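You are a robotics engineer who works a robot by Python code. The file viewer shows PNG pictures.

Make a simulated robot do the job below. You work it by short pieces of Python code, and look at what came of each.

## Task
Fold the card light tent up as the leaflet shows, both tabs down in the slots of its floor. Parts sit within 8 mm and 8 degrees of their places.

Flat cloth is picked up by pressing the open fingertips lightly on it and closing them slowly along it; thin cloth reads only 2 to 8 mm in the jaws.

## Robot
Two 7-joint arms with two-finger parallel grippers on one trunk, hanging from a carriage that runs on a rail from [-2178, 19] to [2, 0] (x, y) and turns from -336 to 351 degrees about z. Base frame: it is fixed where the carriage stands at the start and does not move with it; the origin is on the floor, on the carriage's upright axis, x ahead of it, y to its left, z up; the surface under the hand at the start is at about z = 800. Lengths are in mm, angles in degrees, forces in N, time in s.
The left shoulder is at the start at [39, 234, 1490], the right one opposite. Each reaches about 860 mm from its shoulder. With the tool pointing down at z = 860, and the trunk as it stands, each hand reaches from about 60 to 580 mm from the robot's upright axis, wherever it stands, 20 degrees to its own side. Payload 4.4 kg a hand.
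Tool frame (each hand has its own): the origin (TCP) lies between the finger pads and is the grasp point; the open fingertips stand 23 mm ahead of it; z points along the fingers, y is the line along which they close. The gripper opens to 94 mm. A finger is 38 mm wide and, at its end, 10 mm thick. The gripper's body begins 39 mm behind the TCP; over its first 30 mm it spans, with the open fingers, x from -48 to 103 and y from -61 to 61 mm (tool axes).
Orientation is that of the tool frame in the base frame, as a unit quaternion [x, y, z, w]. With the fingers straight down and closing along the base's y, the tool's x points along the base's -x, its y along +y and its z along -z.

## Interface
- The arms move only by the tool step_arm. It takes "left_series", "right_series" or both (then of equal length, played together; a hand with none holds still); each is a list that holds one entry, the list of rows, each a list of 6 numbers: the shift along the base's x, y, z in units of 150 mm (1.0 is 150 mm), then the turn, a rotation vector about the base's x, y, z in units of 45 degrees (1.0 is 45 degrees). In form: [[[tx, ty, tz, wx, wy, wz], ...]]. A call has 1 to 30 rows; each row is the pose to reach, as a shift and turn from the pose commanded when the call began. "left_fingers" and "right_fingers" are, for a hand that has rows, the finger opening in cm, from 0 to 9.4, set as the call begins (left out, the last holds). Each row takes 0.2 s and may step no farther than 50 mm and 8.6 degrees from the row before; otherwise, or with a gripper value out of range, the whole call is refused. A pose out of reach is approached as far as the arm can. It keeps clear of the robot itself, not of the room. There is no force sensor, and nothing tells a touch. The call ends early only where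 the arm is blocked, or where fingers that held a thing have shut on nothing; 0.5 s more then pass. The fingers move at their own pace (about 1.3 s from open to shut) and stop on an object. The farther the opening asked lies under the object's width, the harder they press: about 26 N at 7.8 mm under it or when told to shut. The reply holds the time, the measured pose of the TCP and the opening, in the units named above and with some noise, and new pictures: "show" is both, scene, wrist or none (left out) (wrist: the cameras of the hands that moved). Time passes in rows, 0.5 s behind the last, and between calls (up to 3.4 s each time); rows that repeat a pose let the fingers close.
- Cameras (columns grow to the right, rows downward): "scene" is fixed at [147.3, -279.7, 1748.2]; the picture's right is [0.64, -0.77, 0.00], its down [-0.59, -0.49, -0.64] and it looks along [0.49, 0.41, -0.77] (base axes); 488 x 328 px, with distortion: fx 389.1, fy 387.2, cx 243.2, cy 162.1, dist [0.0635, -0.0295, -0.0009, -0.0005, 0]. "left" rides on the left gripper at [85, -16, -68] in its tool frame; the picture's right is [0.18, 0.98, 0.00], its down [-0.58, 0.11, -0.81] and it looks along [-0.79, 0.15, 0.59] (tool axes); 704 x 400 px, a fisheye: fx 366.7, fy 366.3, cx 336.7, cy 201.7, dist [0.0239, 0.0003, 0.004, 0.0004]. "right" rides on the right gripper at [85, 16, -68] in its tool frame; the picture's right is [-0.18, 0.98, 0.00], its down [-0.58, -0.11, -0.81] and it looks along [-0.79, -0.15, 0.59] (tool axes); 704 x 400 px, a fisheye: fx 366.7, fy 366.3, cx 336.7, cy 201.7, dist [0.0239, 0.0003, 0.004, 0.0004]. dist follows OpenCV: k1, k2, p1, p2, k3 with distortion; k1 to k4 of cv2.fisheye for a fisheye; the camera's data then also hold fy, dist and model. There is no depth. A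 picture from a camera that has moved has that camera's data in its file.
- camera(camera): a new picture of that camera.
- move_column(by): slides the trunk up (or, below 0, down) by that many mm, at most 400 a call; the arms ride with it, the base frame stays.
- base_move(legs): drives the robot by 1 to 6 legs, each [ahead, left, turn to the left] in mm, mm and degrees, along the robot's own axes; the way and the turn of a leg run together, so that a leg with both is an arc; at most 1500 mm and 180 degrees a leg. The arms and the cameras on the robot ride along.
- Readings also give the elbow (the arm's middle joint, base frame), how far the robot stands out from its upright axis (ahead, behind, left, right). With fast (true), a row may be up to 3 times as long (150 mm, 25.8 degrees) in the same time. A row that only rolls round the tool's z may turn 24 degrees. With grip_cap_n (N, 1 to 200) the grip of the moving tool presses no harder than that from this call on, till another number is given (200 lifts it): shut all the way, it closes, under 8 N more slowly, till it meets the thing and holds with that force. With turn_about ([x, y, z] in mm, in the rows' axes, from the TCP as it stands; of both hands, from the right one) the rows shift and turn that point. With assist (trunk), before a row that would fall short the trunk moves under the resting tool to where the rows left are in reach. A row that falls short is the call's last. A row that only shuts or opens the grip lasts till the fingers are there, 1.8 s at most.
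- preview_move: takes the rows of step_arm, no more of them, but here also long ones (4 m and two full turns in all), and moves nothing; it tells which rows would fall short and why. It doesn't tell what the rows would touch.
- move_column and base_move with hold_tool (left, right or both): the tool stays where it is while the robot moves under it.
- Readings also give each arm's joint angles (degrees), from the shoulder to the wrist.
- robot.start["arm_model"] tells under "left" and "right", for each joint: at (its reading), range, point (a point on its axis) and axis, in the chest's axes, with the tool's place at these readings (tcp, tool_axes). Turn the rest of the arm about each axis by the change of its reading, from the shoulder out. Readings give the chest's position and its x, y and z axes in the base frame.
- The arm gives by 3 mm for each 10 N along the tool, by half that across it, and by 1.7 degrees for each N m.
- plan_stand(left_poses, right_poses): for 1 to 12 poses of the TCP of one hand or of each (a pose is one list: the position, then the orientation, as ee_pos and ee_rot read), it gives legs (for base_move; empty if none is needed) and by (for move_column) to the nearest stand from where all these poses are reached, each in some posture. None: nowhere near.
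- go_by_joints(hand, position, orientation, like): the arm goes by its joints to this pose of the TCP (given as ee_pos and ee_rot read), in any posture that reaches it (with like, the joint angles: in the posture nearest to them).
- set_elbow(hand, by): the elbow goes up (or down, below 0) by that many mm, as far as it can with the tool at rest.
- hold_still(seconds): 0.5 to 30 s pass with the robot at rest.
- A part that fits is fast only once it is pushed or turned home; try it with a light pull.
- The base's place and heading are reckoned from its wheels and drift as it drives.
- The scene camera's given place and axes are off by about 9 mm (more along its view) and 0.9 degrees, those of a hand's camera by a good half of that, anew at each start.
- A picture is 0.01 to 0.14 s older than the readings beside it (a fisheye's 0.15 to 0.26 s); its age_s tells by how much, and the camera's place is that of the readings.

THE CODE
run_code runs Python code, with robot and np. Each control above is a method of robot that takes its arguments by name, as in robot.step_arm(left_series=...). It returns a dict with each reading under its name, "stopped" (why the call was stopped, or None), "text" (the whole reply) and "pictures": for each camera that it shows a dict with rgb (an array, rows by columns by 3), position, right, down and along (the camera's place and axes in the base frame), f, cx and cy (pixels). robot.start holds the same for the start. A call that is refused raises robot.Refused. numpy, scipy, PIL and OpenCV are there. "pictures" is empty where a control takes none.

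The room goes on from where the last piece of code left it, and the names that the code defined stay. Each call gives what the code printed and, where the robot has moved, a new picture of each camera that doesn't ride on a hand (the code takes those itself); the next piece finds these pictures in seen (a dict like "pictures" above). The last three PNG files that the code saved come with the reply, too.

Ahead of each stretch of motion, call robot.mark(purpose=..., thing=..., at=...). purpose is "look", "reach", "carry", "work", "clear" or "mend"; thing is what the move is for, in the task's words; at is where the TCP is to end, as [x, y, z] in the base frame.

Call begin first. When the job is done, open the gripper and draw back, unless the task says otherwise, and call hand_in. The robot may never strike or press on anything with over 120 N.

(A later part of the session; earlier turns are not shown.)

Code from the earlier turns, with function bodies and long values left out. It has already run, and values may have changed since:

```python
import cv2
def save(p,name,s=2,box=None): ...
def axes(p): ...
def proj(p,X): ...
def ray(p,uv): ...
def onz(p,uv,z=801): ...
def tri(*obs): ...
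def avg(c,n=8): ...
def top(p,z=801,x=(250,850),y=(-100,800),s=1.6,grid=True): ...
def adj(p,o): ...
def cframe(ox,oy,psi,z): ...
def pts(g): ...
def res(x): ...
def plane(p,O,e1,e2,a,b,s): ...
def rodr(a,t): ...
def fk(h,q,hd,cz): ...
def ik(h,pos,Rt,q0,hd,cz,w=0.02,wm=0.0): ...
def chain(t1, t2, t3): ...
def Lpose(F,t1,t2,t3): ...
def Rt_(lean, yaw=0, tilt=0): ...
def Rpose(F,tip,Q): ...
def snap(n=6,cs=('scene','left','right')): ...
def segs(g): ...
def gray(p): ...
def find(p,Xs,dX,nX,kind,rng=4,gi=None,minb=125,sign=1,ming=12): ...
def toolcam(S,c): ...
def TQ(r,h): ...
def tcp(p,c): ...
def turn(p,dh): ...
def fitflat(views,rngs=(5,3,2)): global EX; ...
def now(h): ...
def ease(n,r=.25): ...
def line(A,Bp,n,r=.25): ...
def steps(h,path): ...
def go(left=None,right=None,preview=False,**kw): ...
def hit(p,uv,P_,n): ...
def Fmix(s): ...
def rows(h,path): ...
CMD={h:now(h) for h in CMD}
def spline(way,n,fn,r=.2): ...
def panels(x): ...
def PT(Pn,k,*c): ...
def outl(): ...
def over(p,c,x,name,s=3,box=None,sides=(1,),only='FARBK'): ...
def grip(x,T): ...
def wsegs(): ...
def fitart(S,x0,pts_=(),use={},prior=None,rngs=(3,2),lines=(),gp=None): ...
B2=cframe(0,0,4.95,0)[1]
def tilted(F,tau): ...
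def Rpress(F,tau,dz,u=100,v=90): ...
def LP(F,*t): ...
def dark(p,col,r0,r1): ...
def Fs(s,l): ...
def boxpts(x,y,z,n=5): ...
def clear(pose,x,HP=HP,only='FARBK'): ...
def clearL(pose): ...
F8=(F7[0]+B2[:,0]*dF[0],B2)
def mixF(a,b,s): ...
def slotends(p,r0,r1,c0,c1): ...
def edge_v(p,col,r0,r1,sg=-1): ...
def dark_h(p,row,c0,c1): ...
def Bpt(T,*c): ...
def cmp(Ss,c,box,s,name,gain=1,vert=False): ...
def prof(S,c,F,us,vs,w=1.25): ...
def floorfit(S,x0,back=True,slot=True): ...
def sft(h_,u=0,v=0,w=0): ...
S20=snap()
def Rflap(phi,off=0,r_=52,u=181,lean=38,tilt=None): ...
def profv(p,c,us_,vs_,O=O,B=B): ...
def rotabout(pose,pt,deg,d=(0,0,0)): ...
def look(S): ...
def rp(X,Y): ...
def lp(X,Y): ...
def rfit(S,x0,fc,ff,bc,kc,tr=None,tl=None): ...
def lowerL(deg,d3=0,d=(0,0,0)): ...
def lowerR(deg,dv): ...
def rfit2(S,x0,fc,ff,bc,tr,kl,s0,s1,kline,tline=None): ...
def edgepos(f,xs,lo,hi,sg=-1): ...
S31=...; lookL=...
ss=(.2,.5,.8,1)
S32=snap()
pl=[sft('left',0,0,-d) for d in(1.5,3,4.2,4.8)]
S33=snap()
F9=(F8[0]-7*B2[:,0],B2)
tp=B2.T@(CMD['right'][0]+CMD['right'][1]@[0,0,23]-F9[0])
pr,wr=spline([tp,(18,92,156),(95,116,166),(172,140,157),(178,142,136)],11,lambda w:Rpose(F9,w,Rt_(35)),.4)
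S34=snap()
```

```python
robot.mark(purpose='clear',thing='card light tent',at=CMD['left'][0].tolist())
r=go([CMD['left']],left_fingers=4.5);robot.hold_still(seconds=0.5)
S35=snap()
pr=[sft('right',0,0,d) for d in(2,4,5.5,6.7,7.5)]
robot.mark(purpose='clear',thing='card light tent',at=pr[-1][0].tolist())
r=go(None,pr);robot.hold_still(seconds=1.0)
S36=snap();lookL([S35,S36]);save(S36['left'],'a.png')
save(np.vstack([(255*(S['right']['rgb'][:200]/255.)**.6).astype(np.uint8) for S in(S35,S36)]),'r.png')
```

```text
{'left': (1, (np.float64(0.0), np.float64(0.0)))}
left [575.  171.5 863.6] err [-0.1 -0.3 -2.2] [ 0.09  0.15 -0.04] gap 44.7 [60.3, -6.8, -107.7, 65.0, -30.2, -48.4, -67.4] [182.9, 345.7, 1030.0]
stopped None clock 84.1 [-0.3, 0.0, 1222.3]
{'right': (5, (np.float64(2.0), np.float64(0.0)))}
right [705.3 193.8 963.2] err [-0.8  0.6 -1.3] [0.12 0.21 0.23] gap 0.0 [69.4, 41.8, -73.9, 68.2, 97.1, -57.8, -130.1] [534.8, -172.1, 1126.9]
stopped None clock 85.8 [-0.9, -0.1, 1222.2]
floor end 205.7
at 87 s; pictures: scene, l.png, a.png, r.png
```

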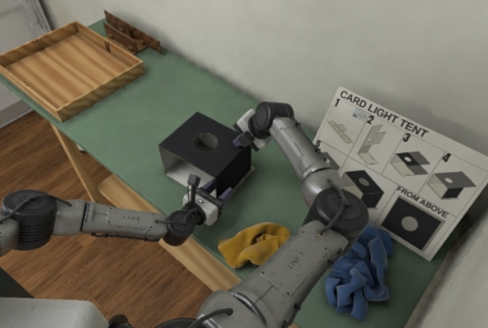

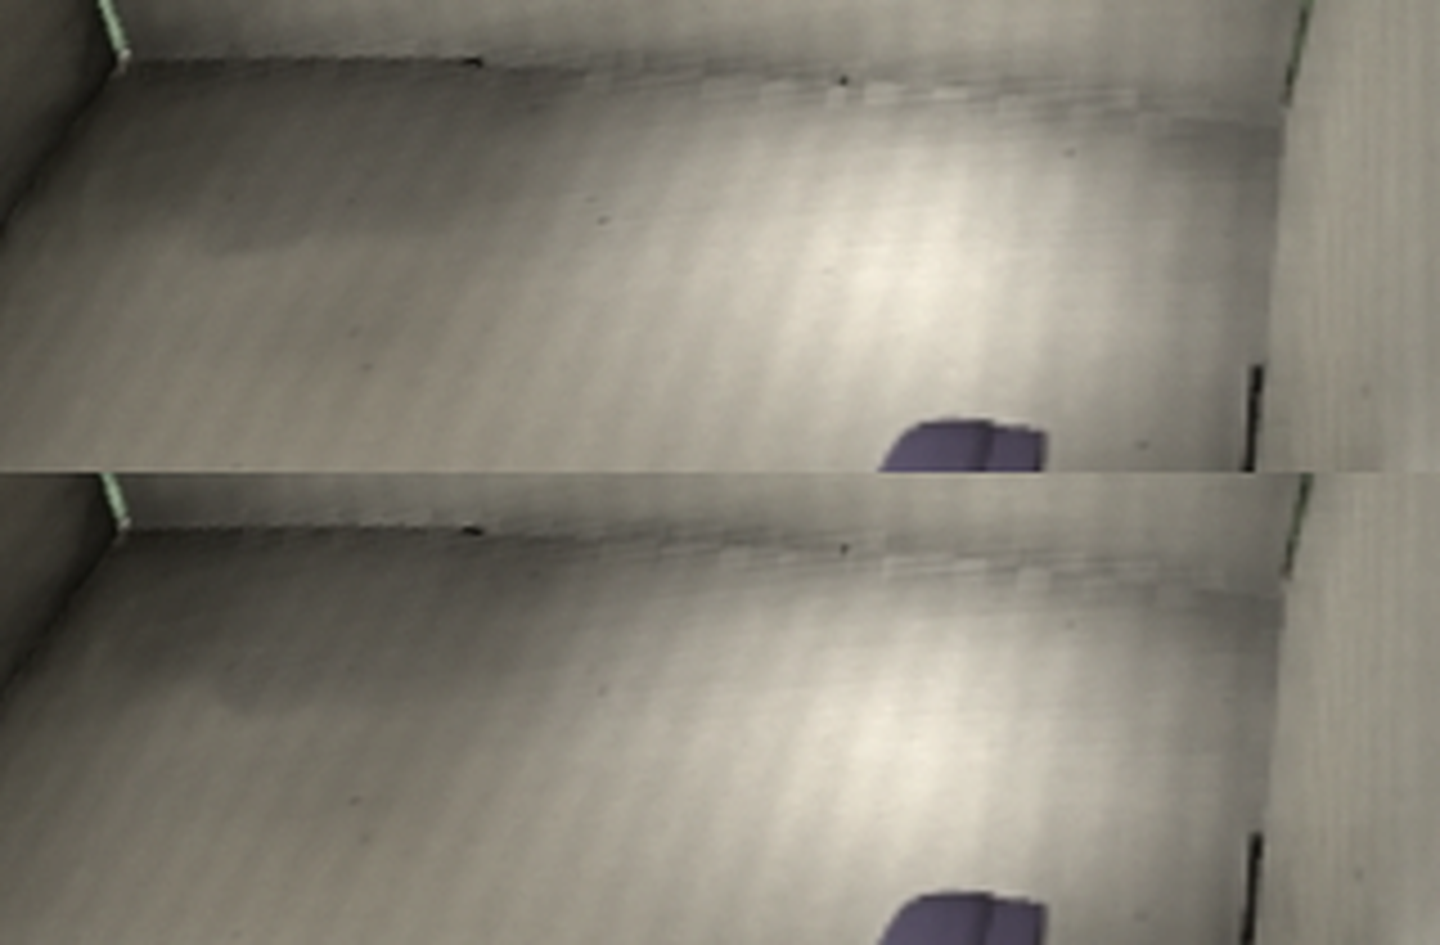

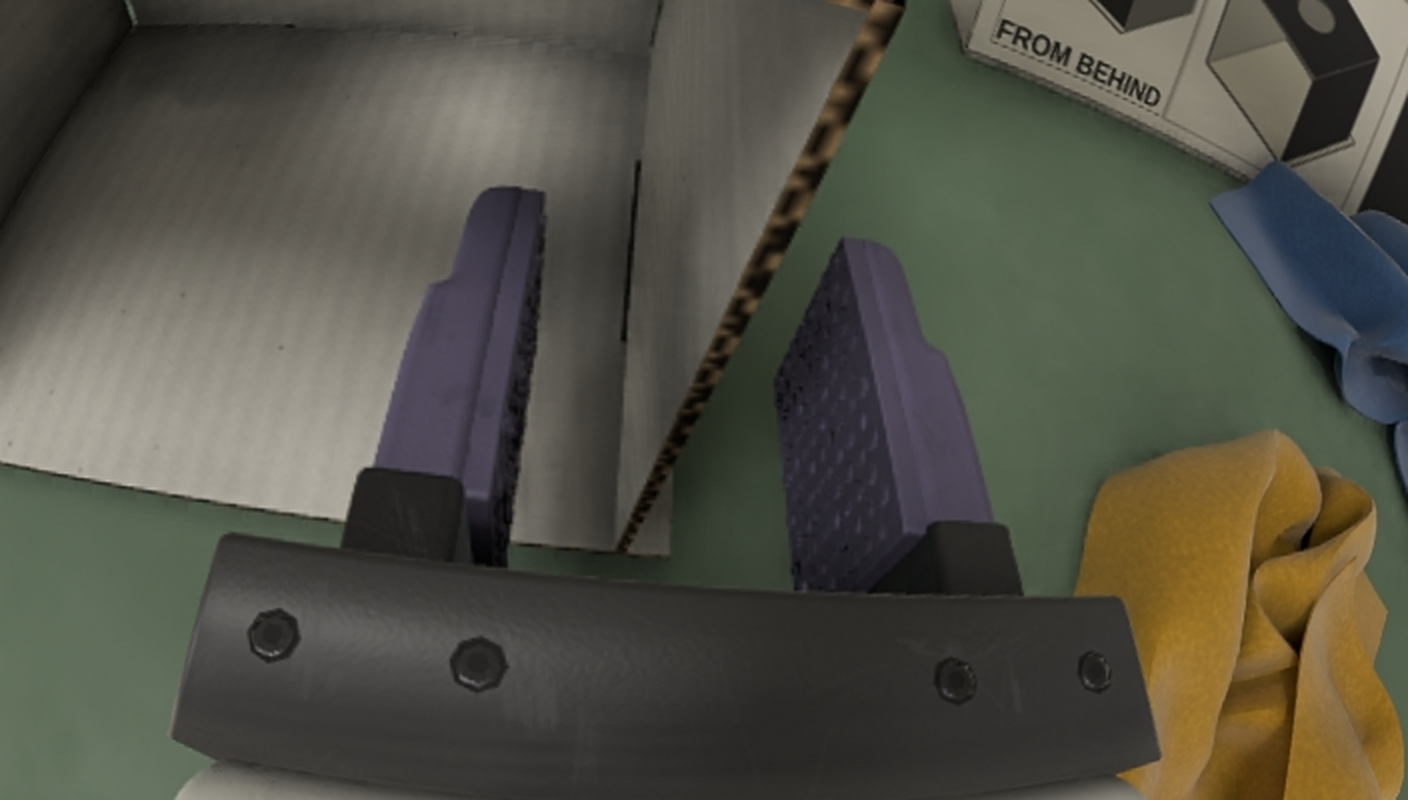

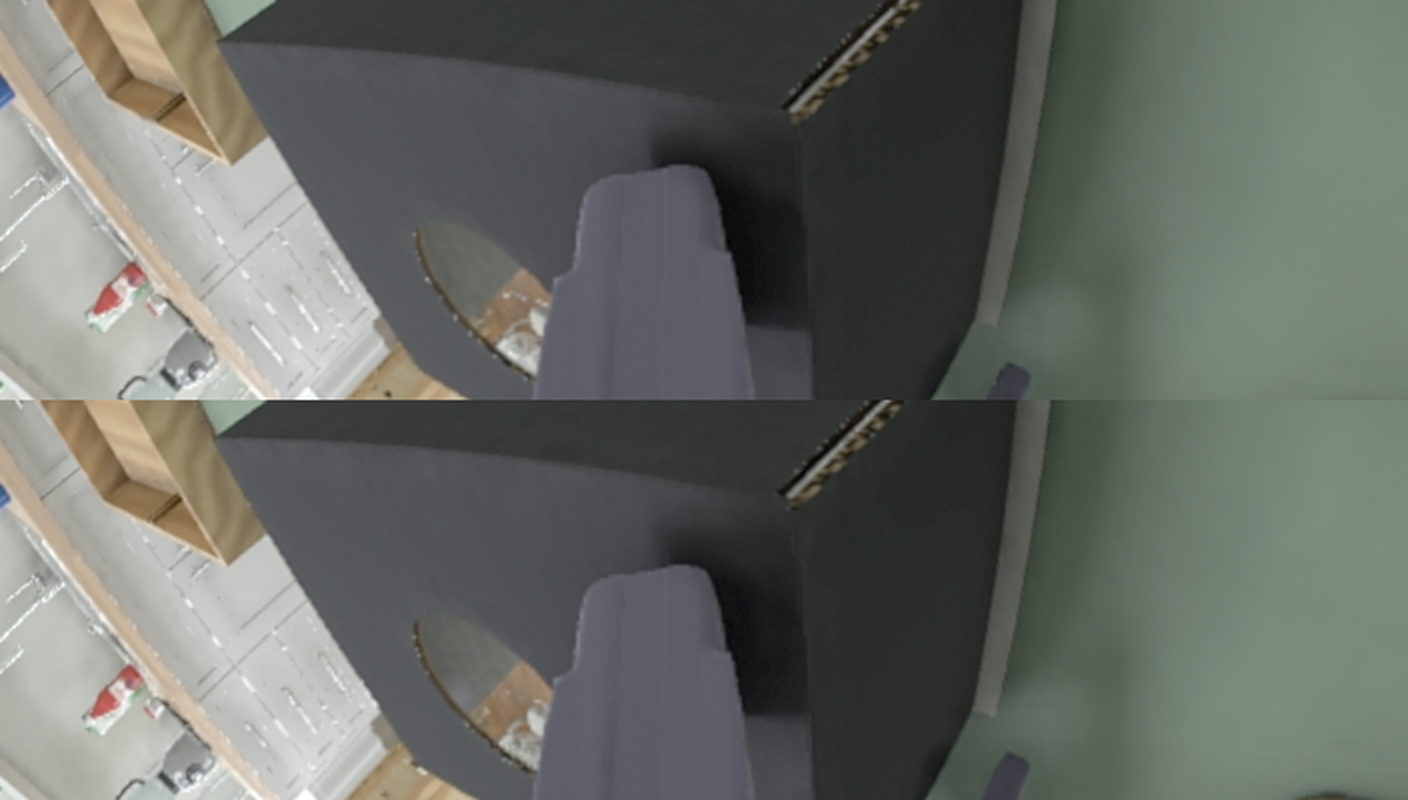

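```python
robot.hold_still(seconds=4)
S37=snap()
def shift(a,b,c,box):
    A=gray(a[c]).astype(np.float32);Bb=gray(b[c]).astype(np.float32);t=A[box[1]:box[3],box[0]:box[2]].copy()
    Wm=np.array([[1,0,box[0]],[0,1,box[1]]],np.float32);_,Wm=cv2.findTransformECC(t,Bb,Wm,cv2.MOTION_TRANSLATION,(3,100,1e-5),None,3);return (Wm[:,2]-box[:2]).round(2)
for a_,b_ in((S35,S36),(S36,S37)):
    print('wall top',shift(a_,b_,'left',(405,15,450,70)),'floor corner',shift(a_,b_,'left',(320,262,345,284)),'slot',shift(a_,b_,'left',(305,160,320,180)))
cmp([S35,S36,S37],'left',(370,0,470,100),4.7,'a.png',1.5)
```

```text
wall top [-2.79  1.7 ] floor corner [-1.16  0.22] slot [-0.45 -0.08]
wall top [-0.13 -0.72] floor corner [-0.13 -0.16] slot [-0.06 -0.3 ]
at 91 s; pictures: scene, a.png
```

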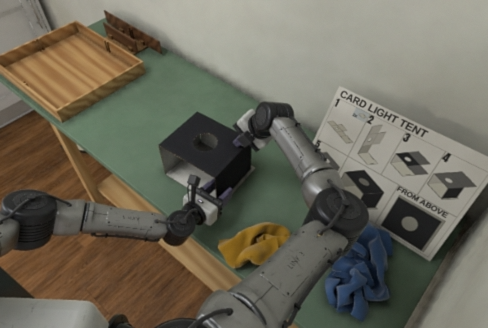

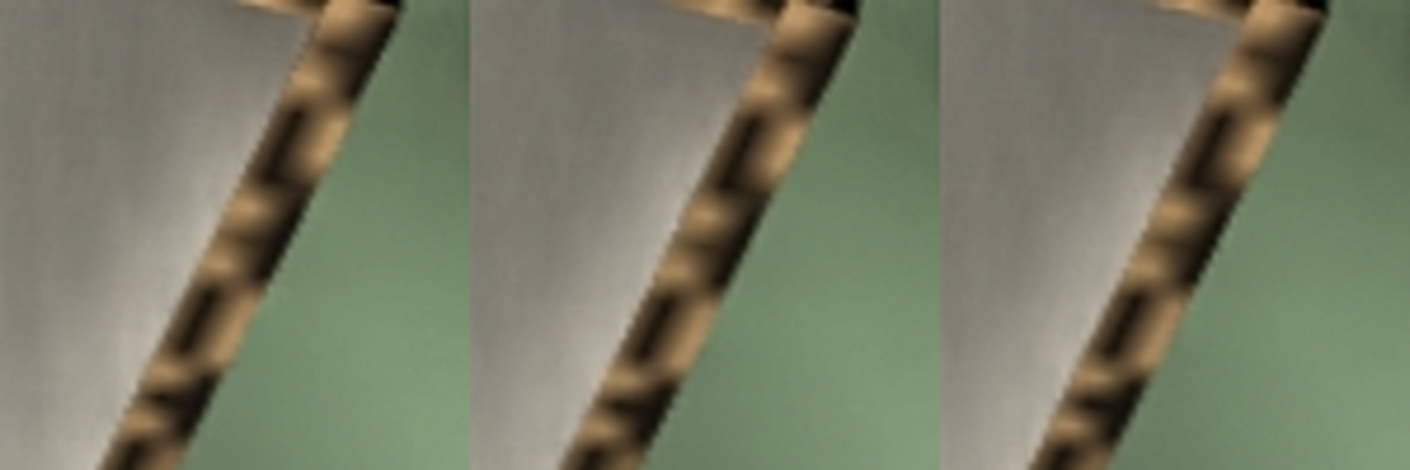

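```python
print('right cam: roof corner',shift(S36,S37,'right',(380,25,425,62)),'floor corner',shift(S36,S37,'right',(478,140,510,168)))
pl=[sft('left',0,-d,0) for d in(6,20,38,52)];pr=[sft('right',0,.45*d,d) for d in(6,18,32,42)]
robot.mark(purpose='clear',thing='card light tent',at=sft('left',0,-130,35)[0].tolist())
r=go(pl,pr,left_fingers=9.4)
ss=ease(6,.3)
pl=[sft('left',-15*s,-78*s,35*s) for s in ss];pr=[sft('right',15*s,48*s,55*s) for s in ss];print(clearL(pr[-1]))
r=go(pl,pr,right_fingers=9.4);robot.hold_still(seconds=0.5)
S38=snap()
xf=np.array([*(F9[0]+1.0*B2[:,1]),5.0,0,0,90,90,90,90])
over(S38['scene'],'scene',xf,'s.png',8,(140,100,300,240),sides=(-1,));save(S38['left'],'l.png');save((255*(S38['right']['rgb']/255.)**.7).astype(np.uint8),'r.png')
```

```text
right cam: roof corner [-0.33  0.29] floor corner [-0.01  0.1 ]
{'left': (4, (np.float64(18.0), np.float64(0.0))), 'right': (4, (np.float64(15.4), np.float64(0.0)))}
left [523.  166.2 863.9] err [-0.3 -1.1 -1.9] [ 0.01  0.25 -0.17] gap 94.0 [59.4, -0.8, -108.5, 78.5, -30.4, -56.1, -70.9] [162.9, 373.9, 1025.6]
right [ 724.9  194.2 1006. ] err [-0.1 -0.7 -0.4] [0.17 0.29 0.26] gap 0.0 [73.1, 40.5, -72.0, 64.2, 98.3, -63.0, -131.7] [539.8, -162.1, 1144.3]
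stopped None clock 92.1 [-0.8, -0.3, 1222.3]
96
{'left': (6, (np.float64(18.0), np.float64(0.0))), 'right': (6, (np.float64(15.5), np.float64(0.0)))}
left [444.5 176.1 898.8] err [ 0.3  0.5 -2. ] [ 0.04  0.27 -0.09] gap 94.0 [61.3, 8.8, -109.8, 100.2, -29.1, -67.1, -76.5] [130.3, 431.7, 1033.3]
right [ 774.5  184.6 1060.9] err [ 0.4  0.5 -0.5] [-0.02  0.12  0.17] gap 93.8 [79.2, 36.5, -69.3, 49.6, 100.5, -71.5, -140.2] [542.8, -130.8, 1172.4]
stopped None clock 94.3 [-0.8, -0.2, 1222.5]
at 95 s; pictures: scene, s.png, l.png, r.png
```

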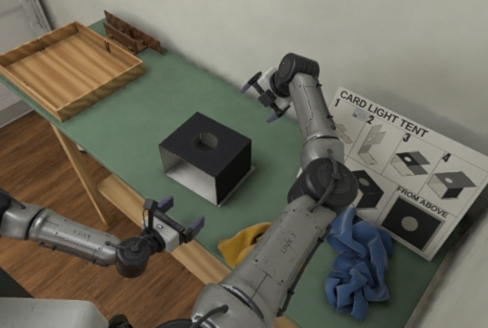

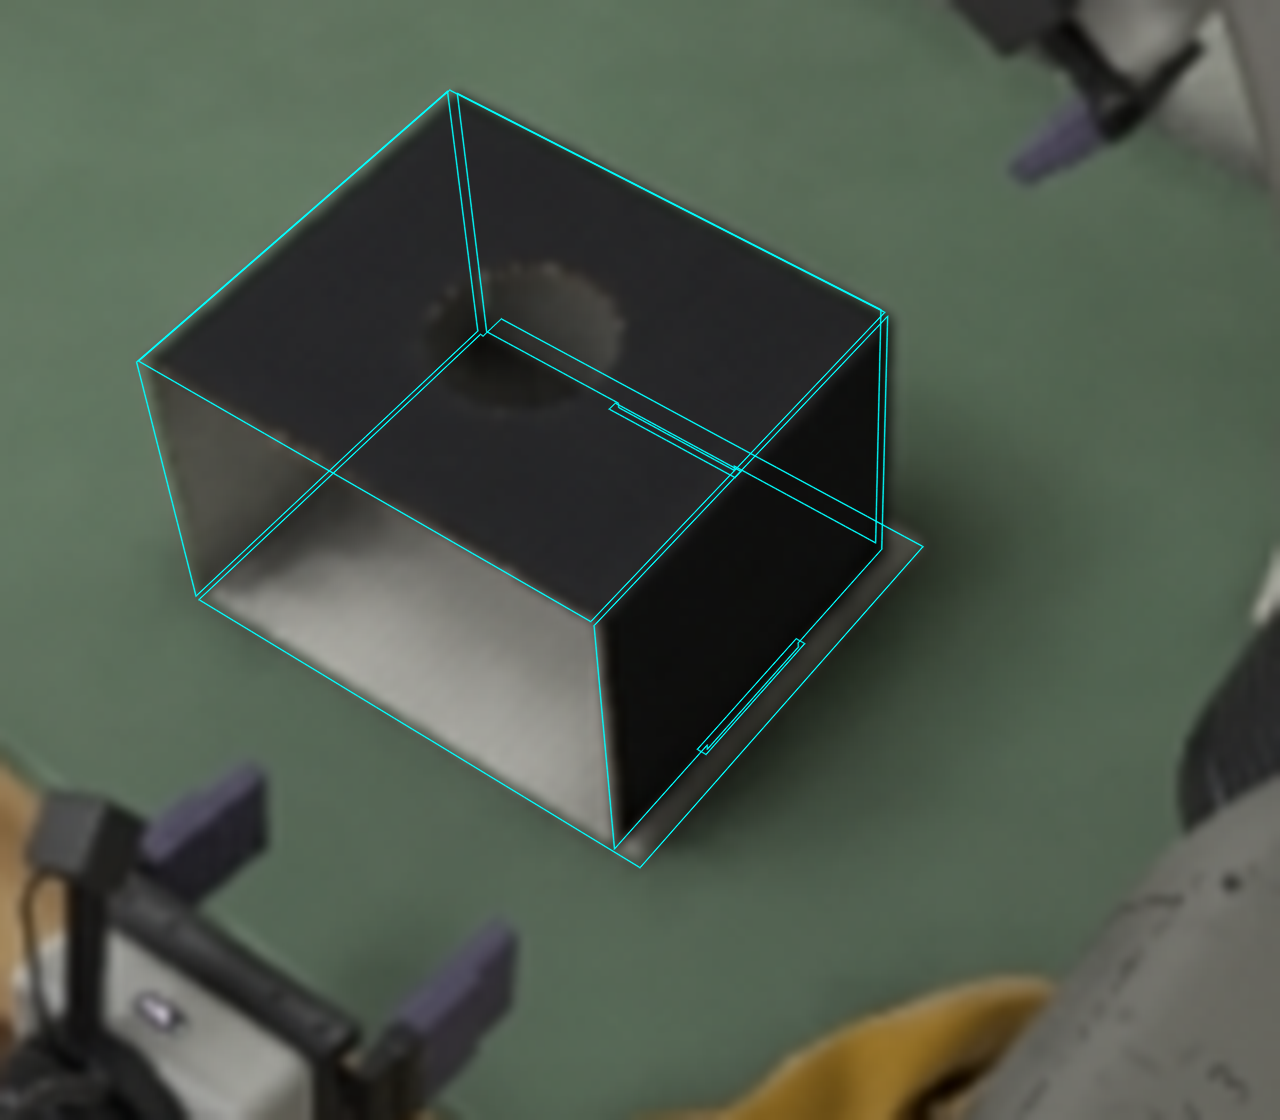

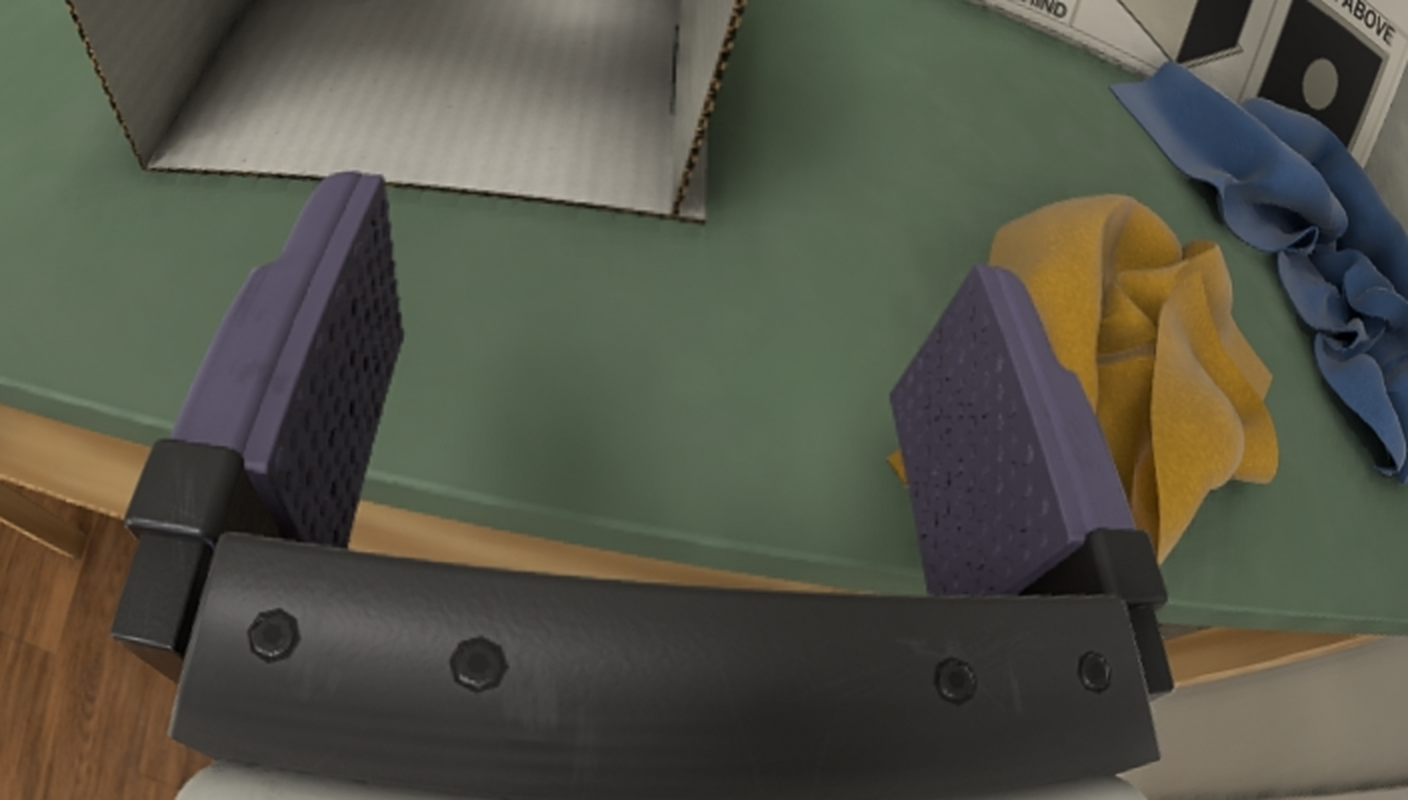

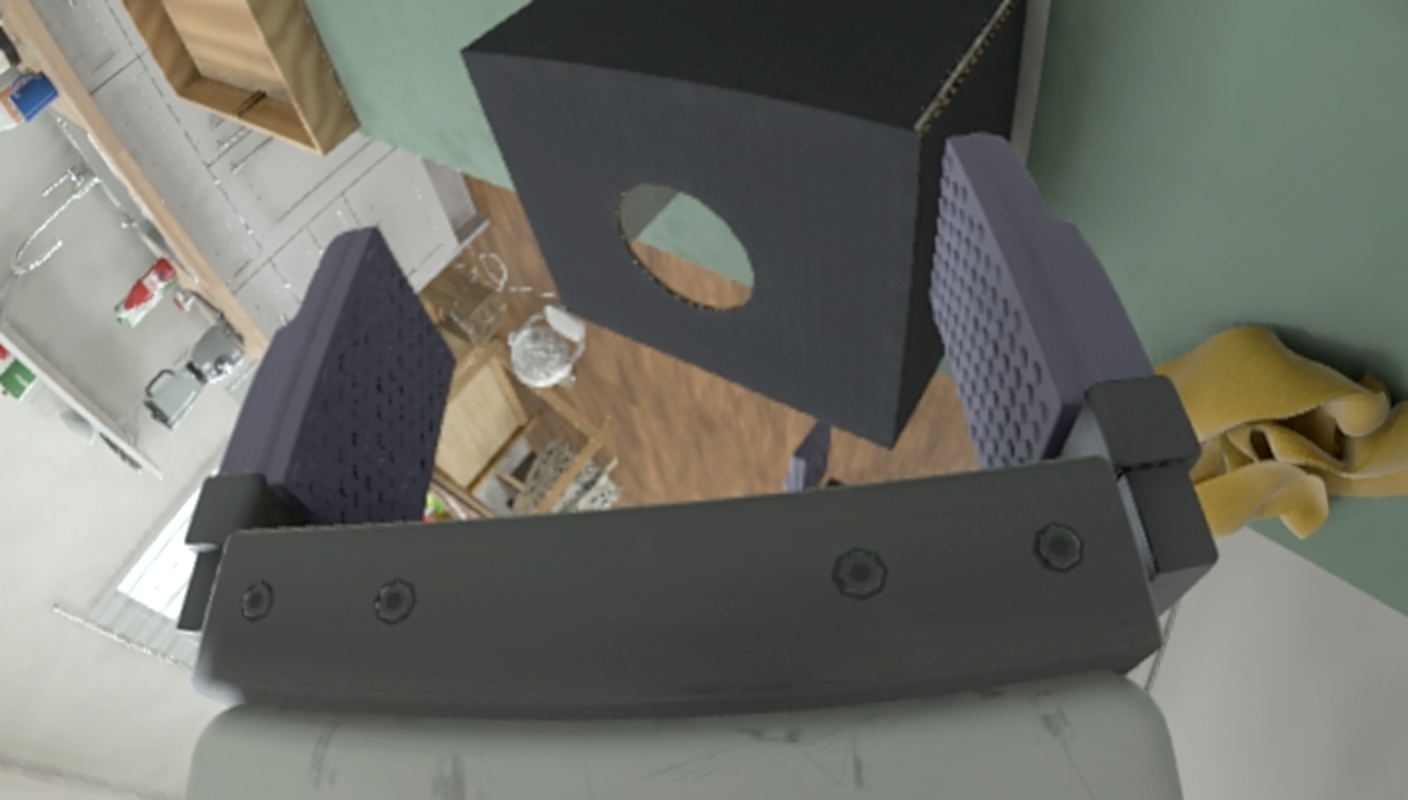

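```python
robot.hold_still(seconds=6)
S39=snap()
print('right: roof front corner',shift(S38,S39,'right',(430,205,462,228)),'hole',shift(S38,S39,'right',(302,85,385,160)),'left corner',shift(S38,S39,'right',(222,12,255,42)),'tray',shift(S38,S39,'right',(90,30,185,82)),'cloth',shift(S38,S39,'right',(610,160,700,260)))
print('left: wall',shift(S38,S39,'left',(345,4,378,55)),'floor corner',shift(S38,S39,'left',(344,98,362,118)),'hinge',shift(S38,S39,'left',(60,65,95,92)))
cmp([S38,S39],'left',(315,0,385,120),10,'a.png',1.6)
```

```text
right: roof front corner [ 0.02 -0.02] hole [ 0.01 -0.  ] left corner [0.04 0.05] tray [0.   0.02] cloth [-0.01 -0.01]
left: wall [-0.05  0.07] floor corner [-0.05 -0.01] hinge [-0.01  0.04]
at 101 s; pictures: scene, a.png
```

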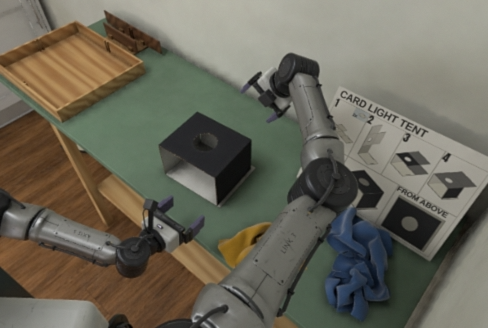

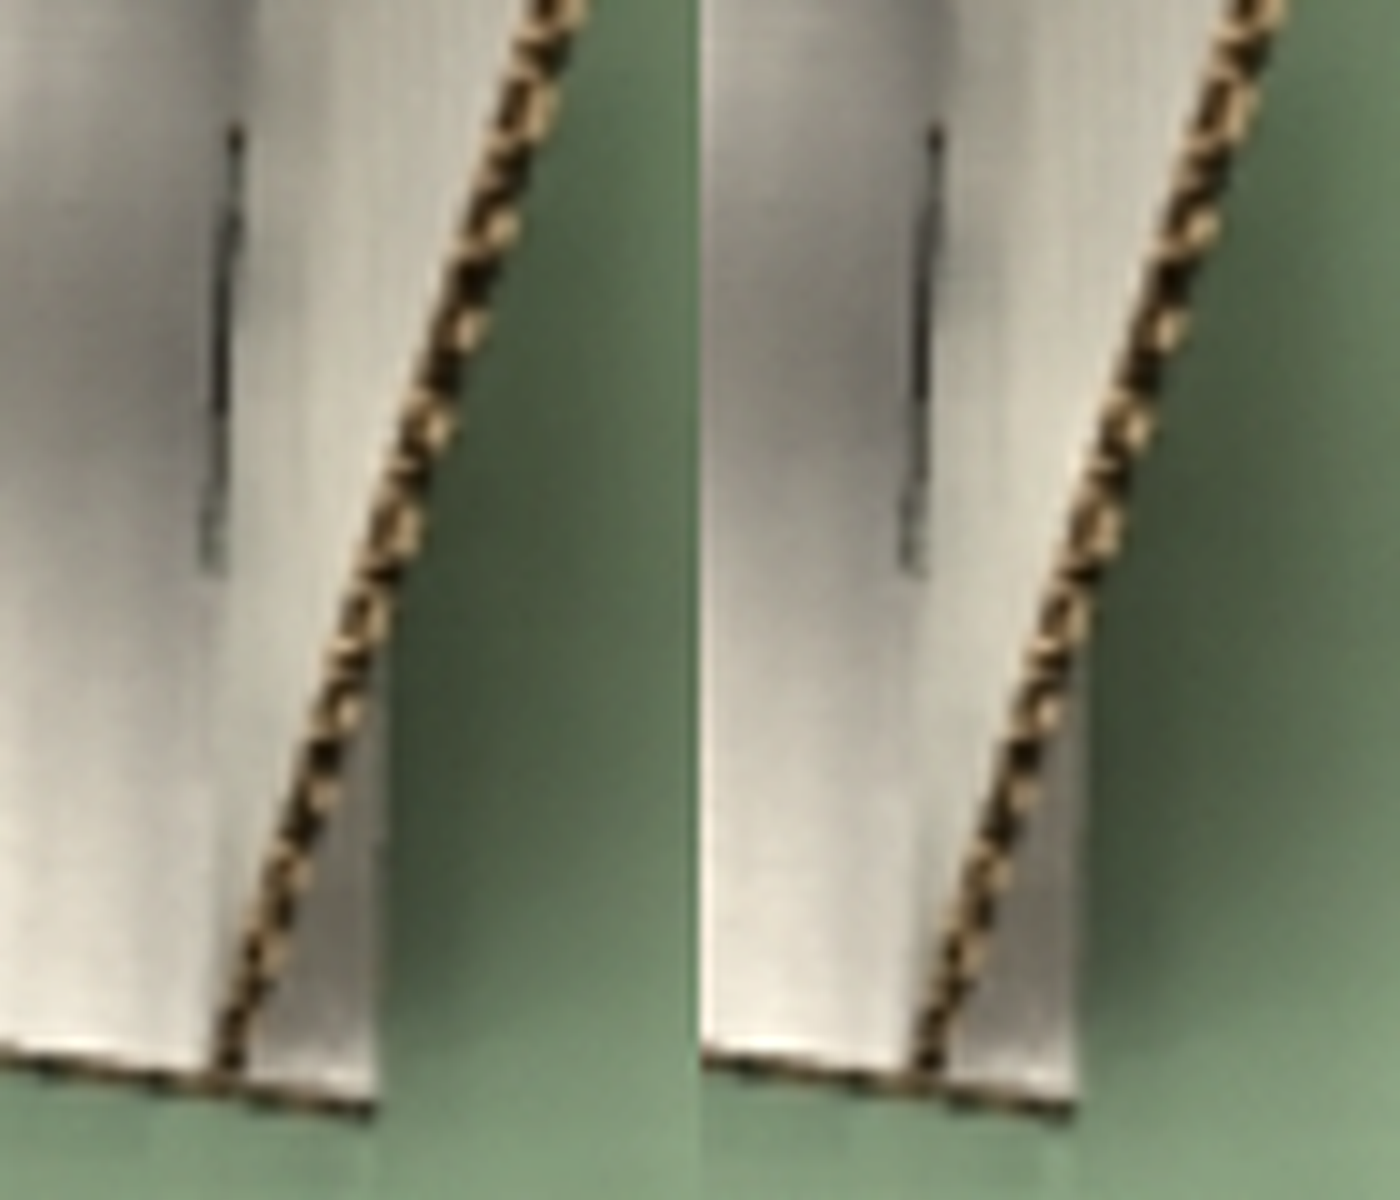

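Request:
hand_in()

```text
Handed in.
```

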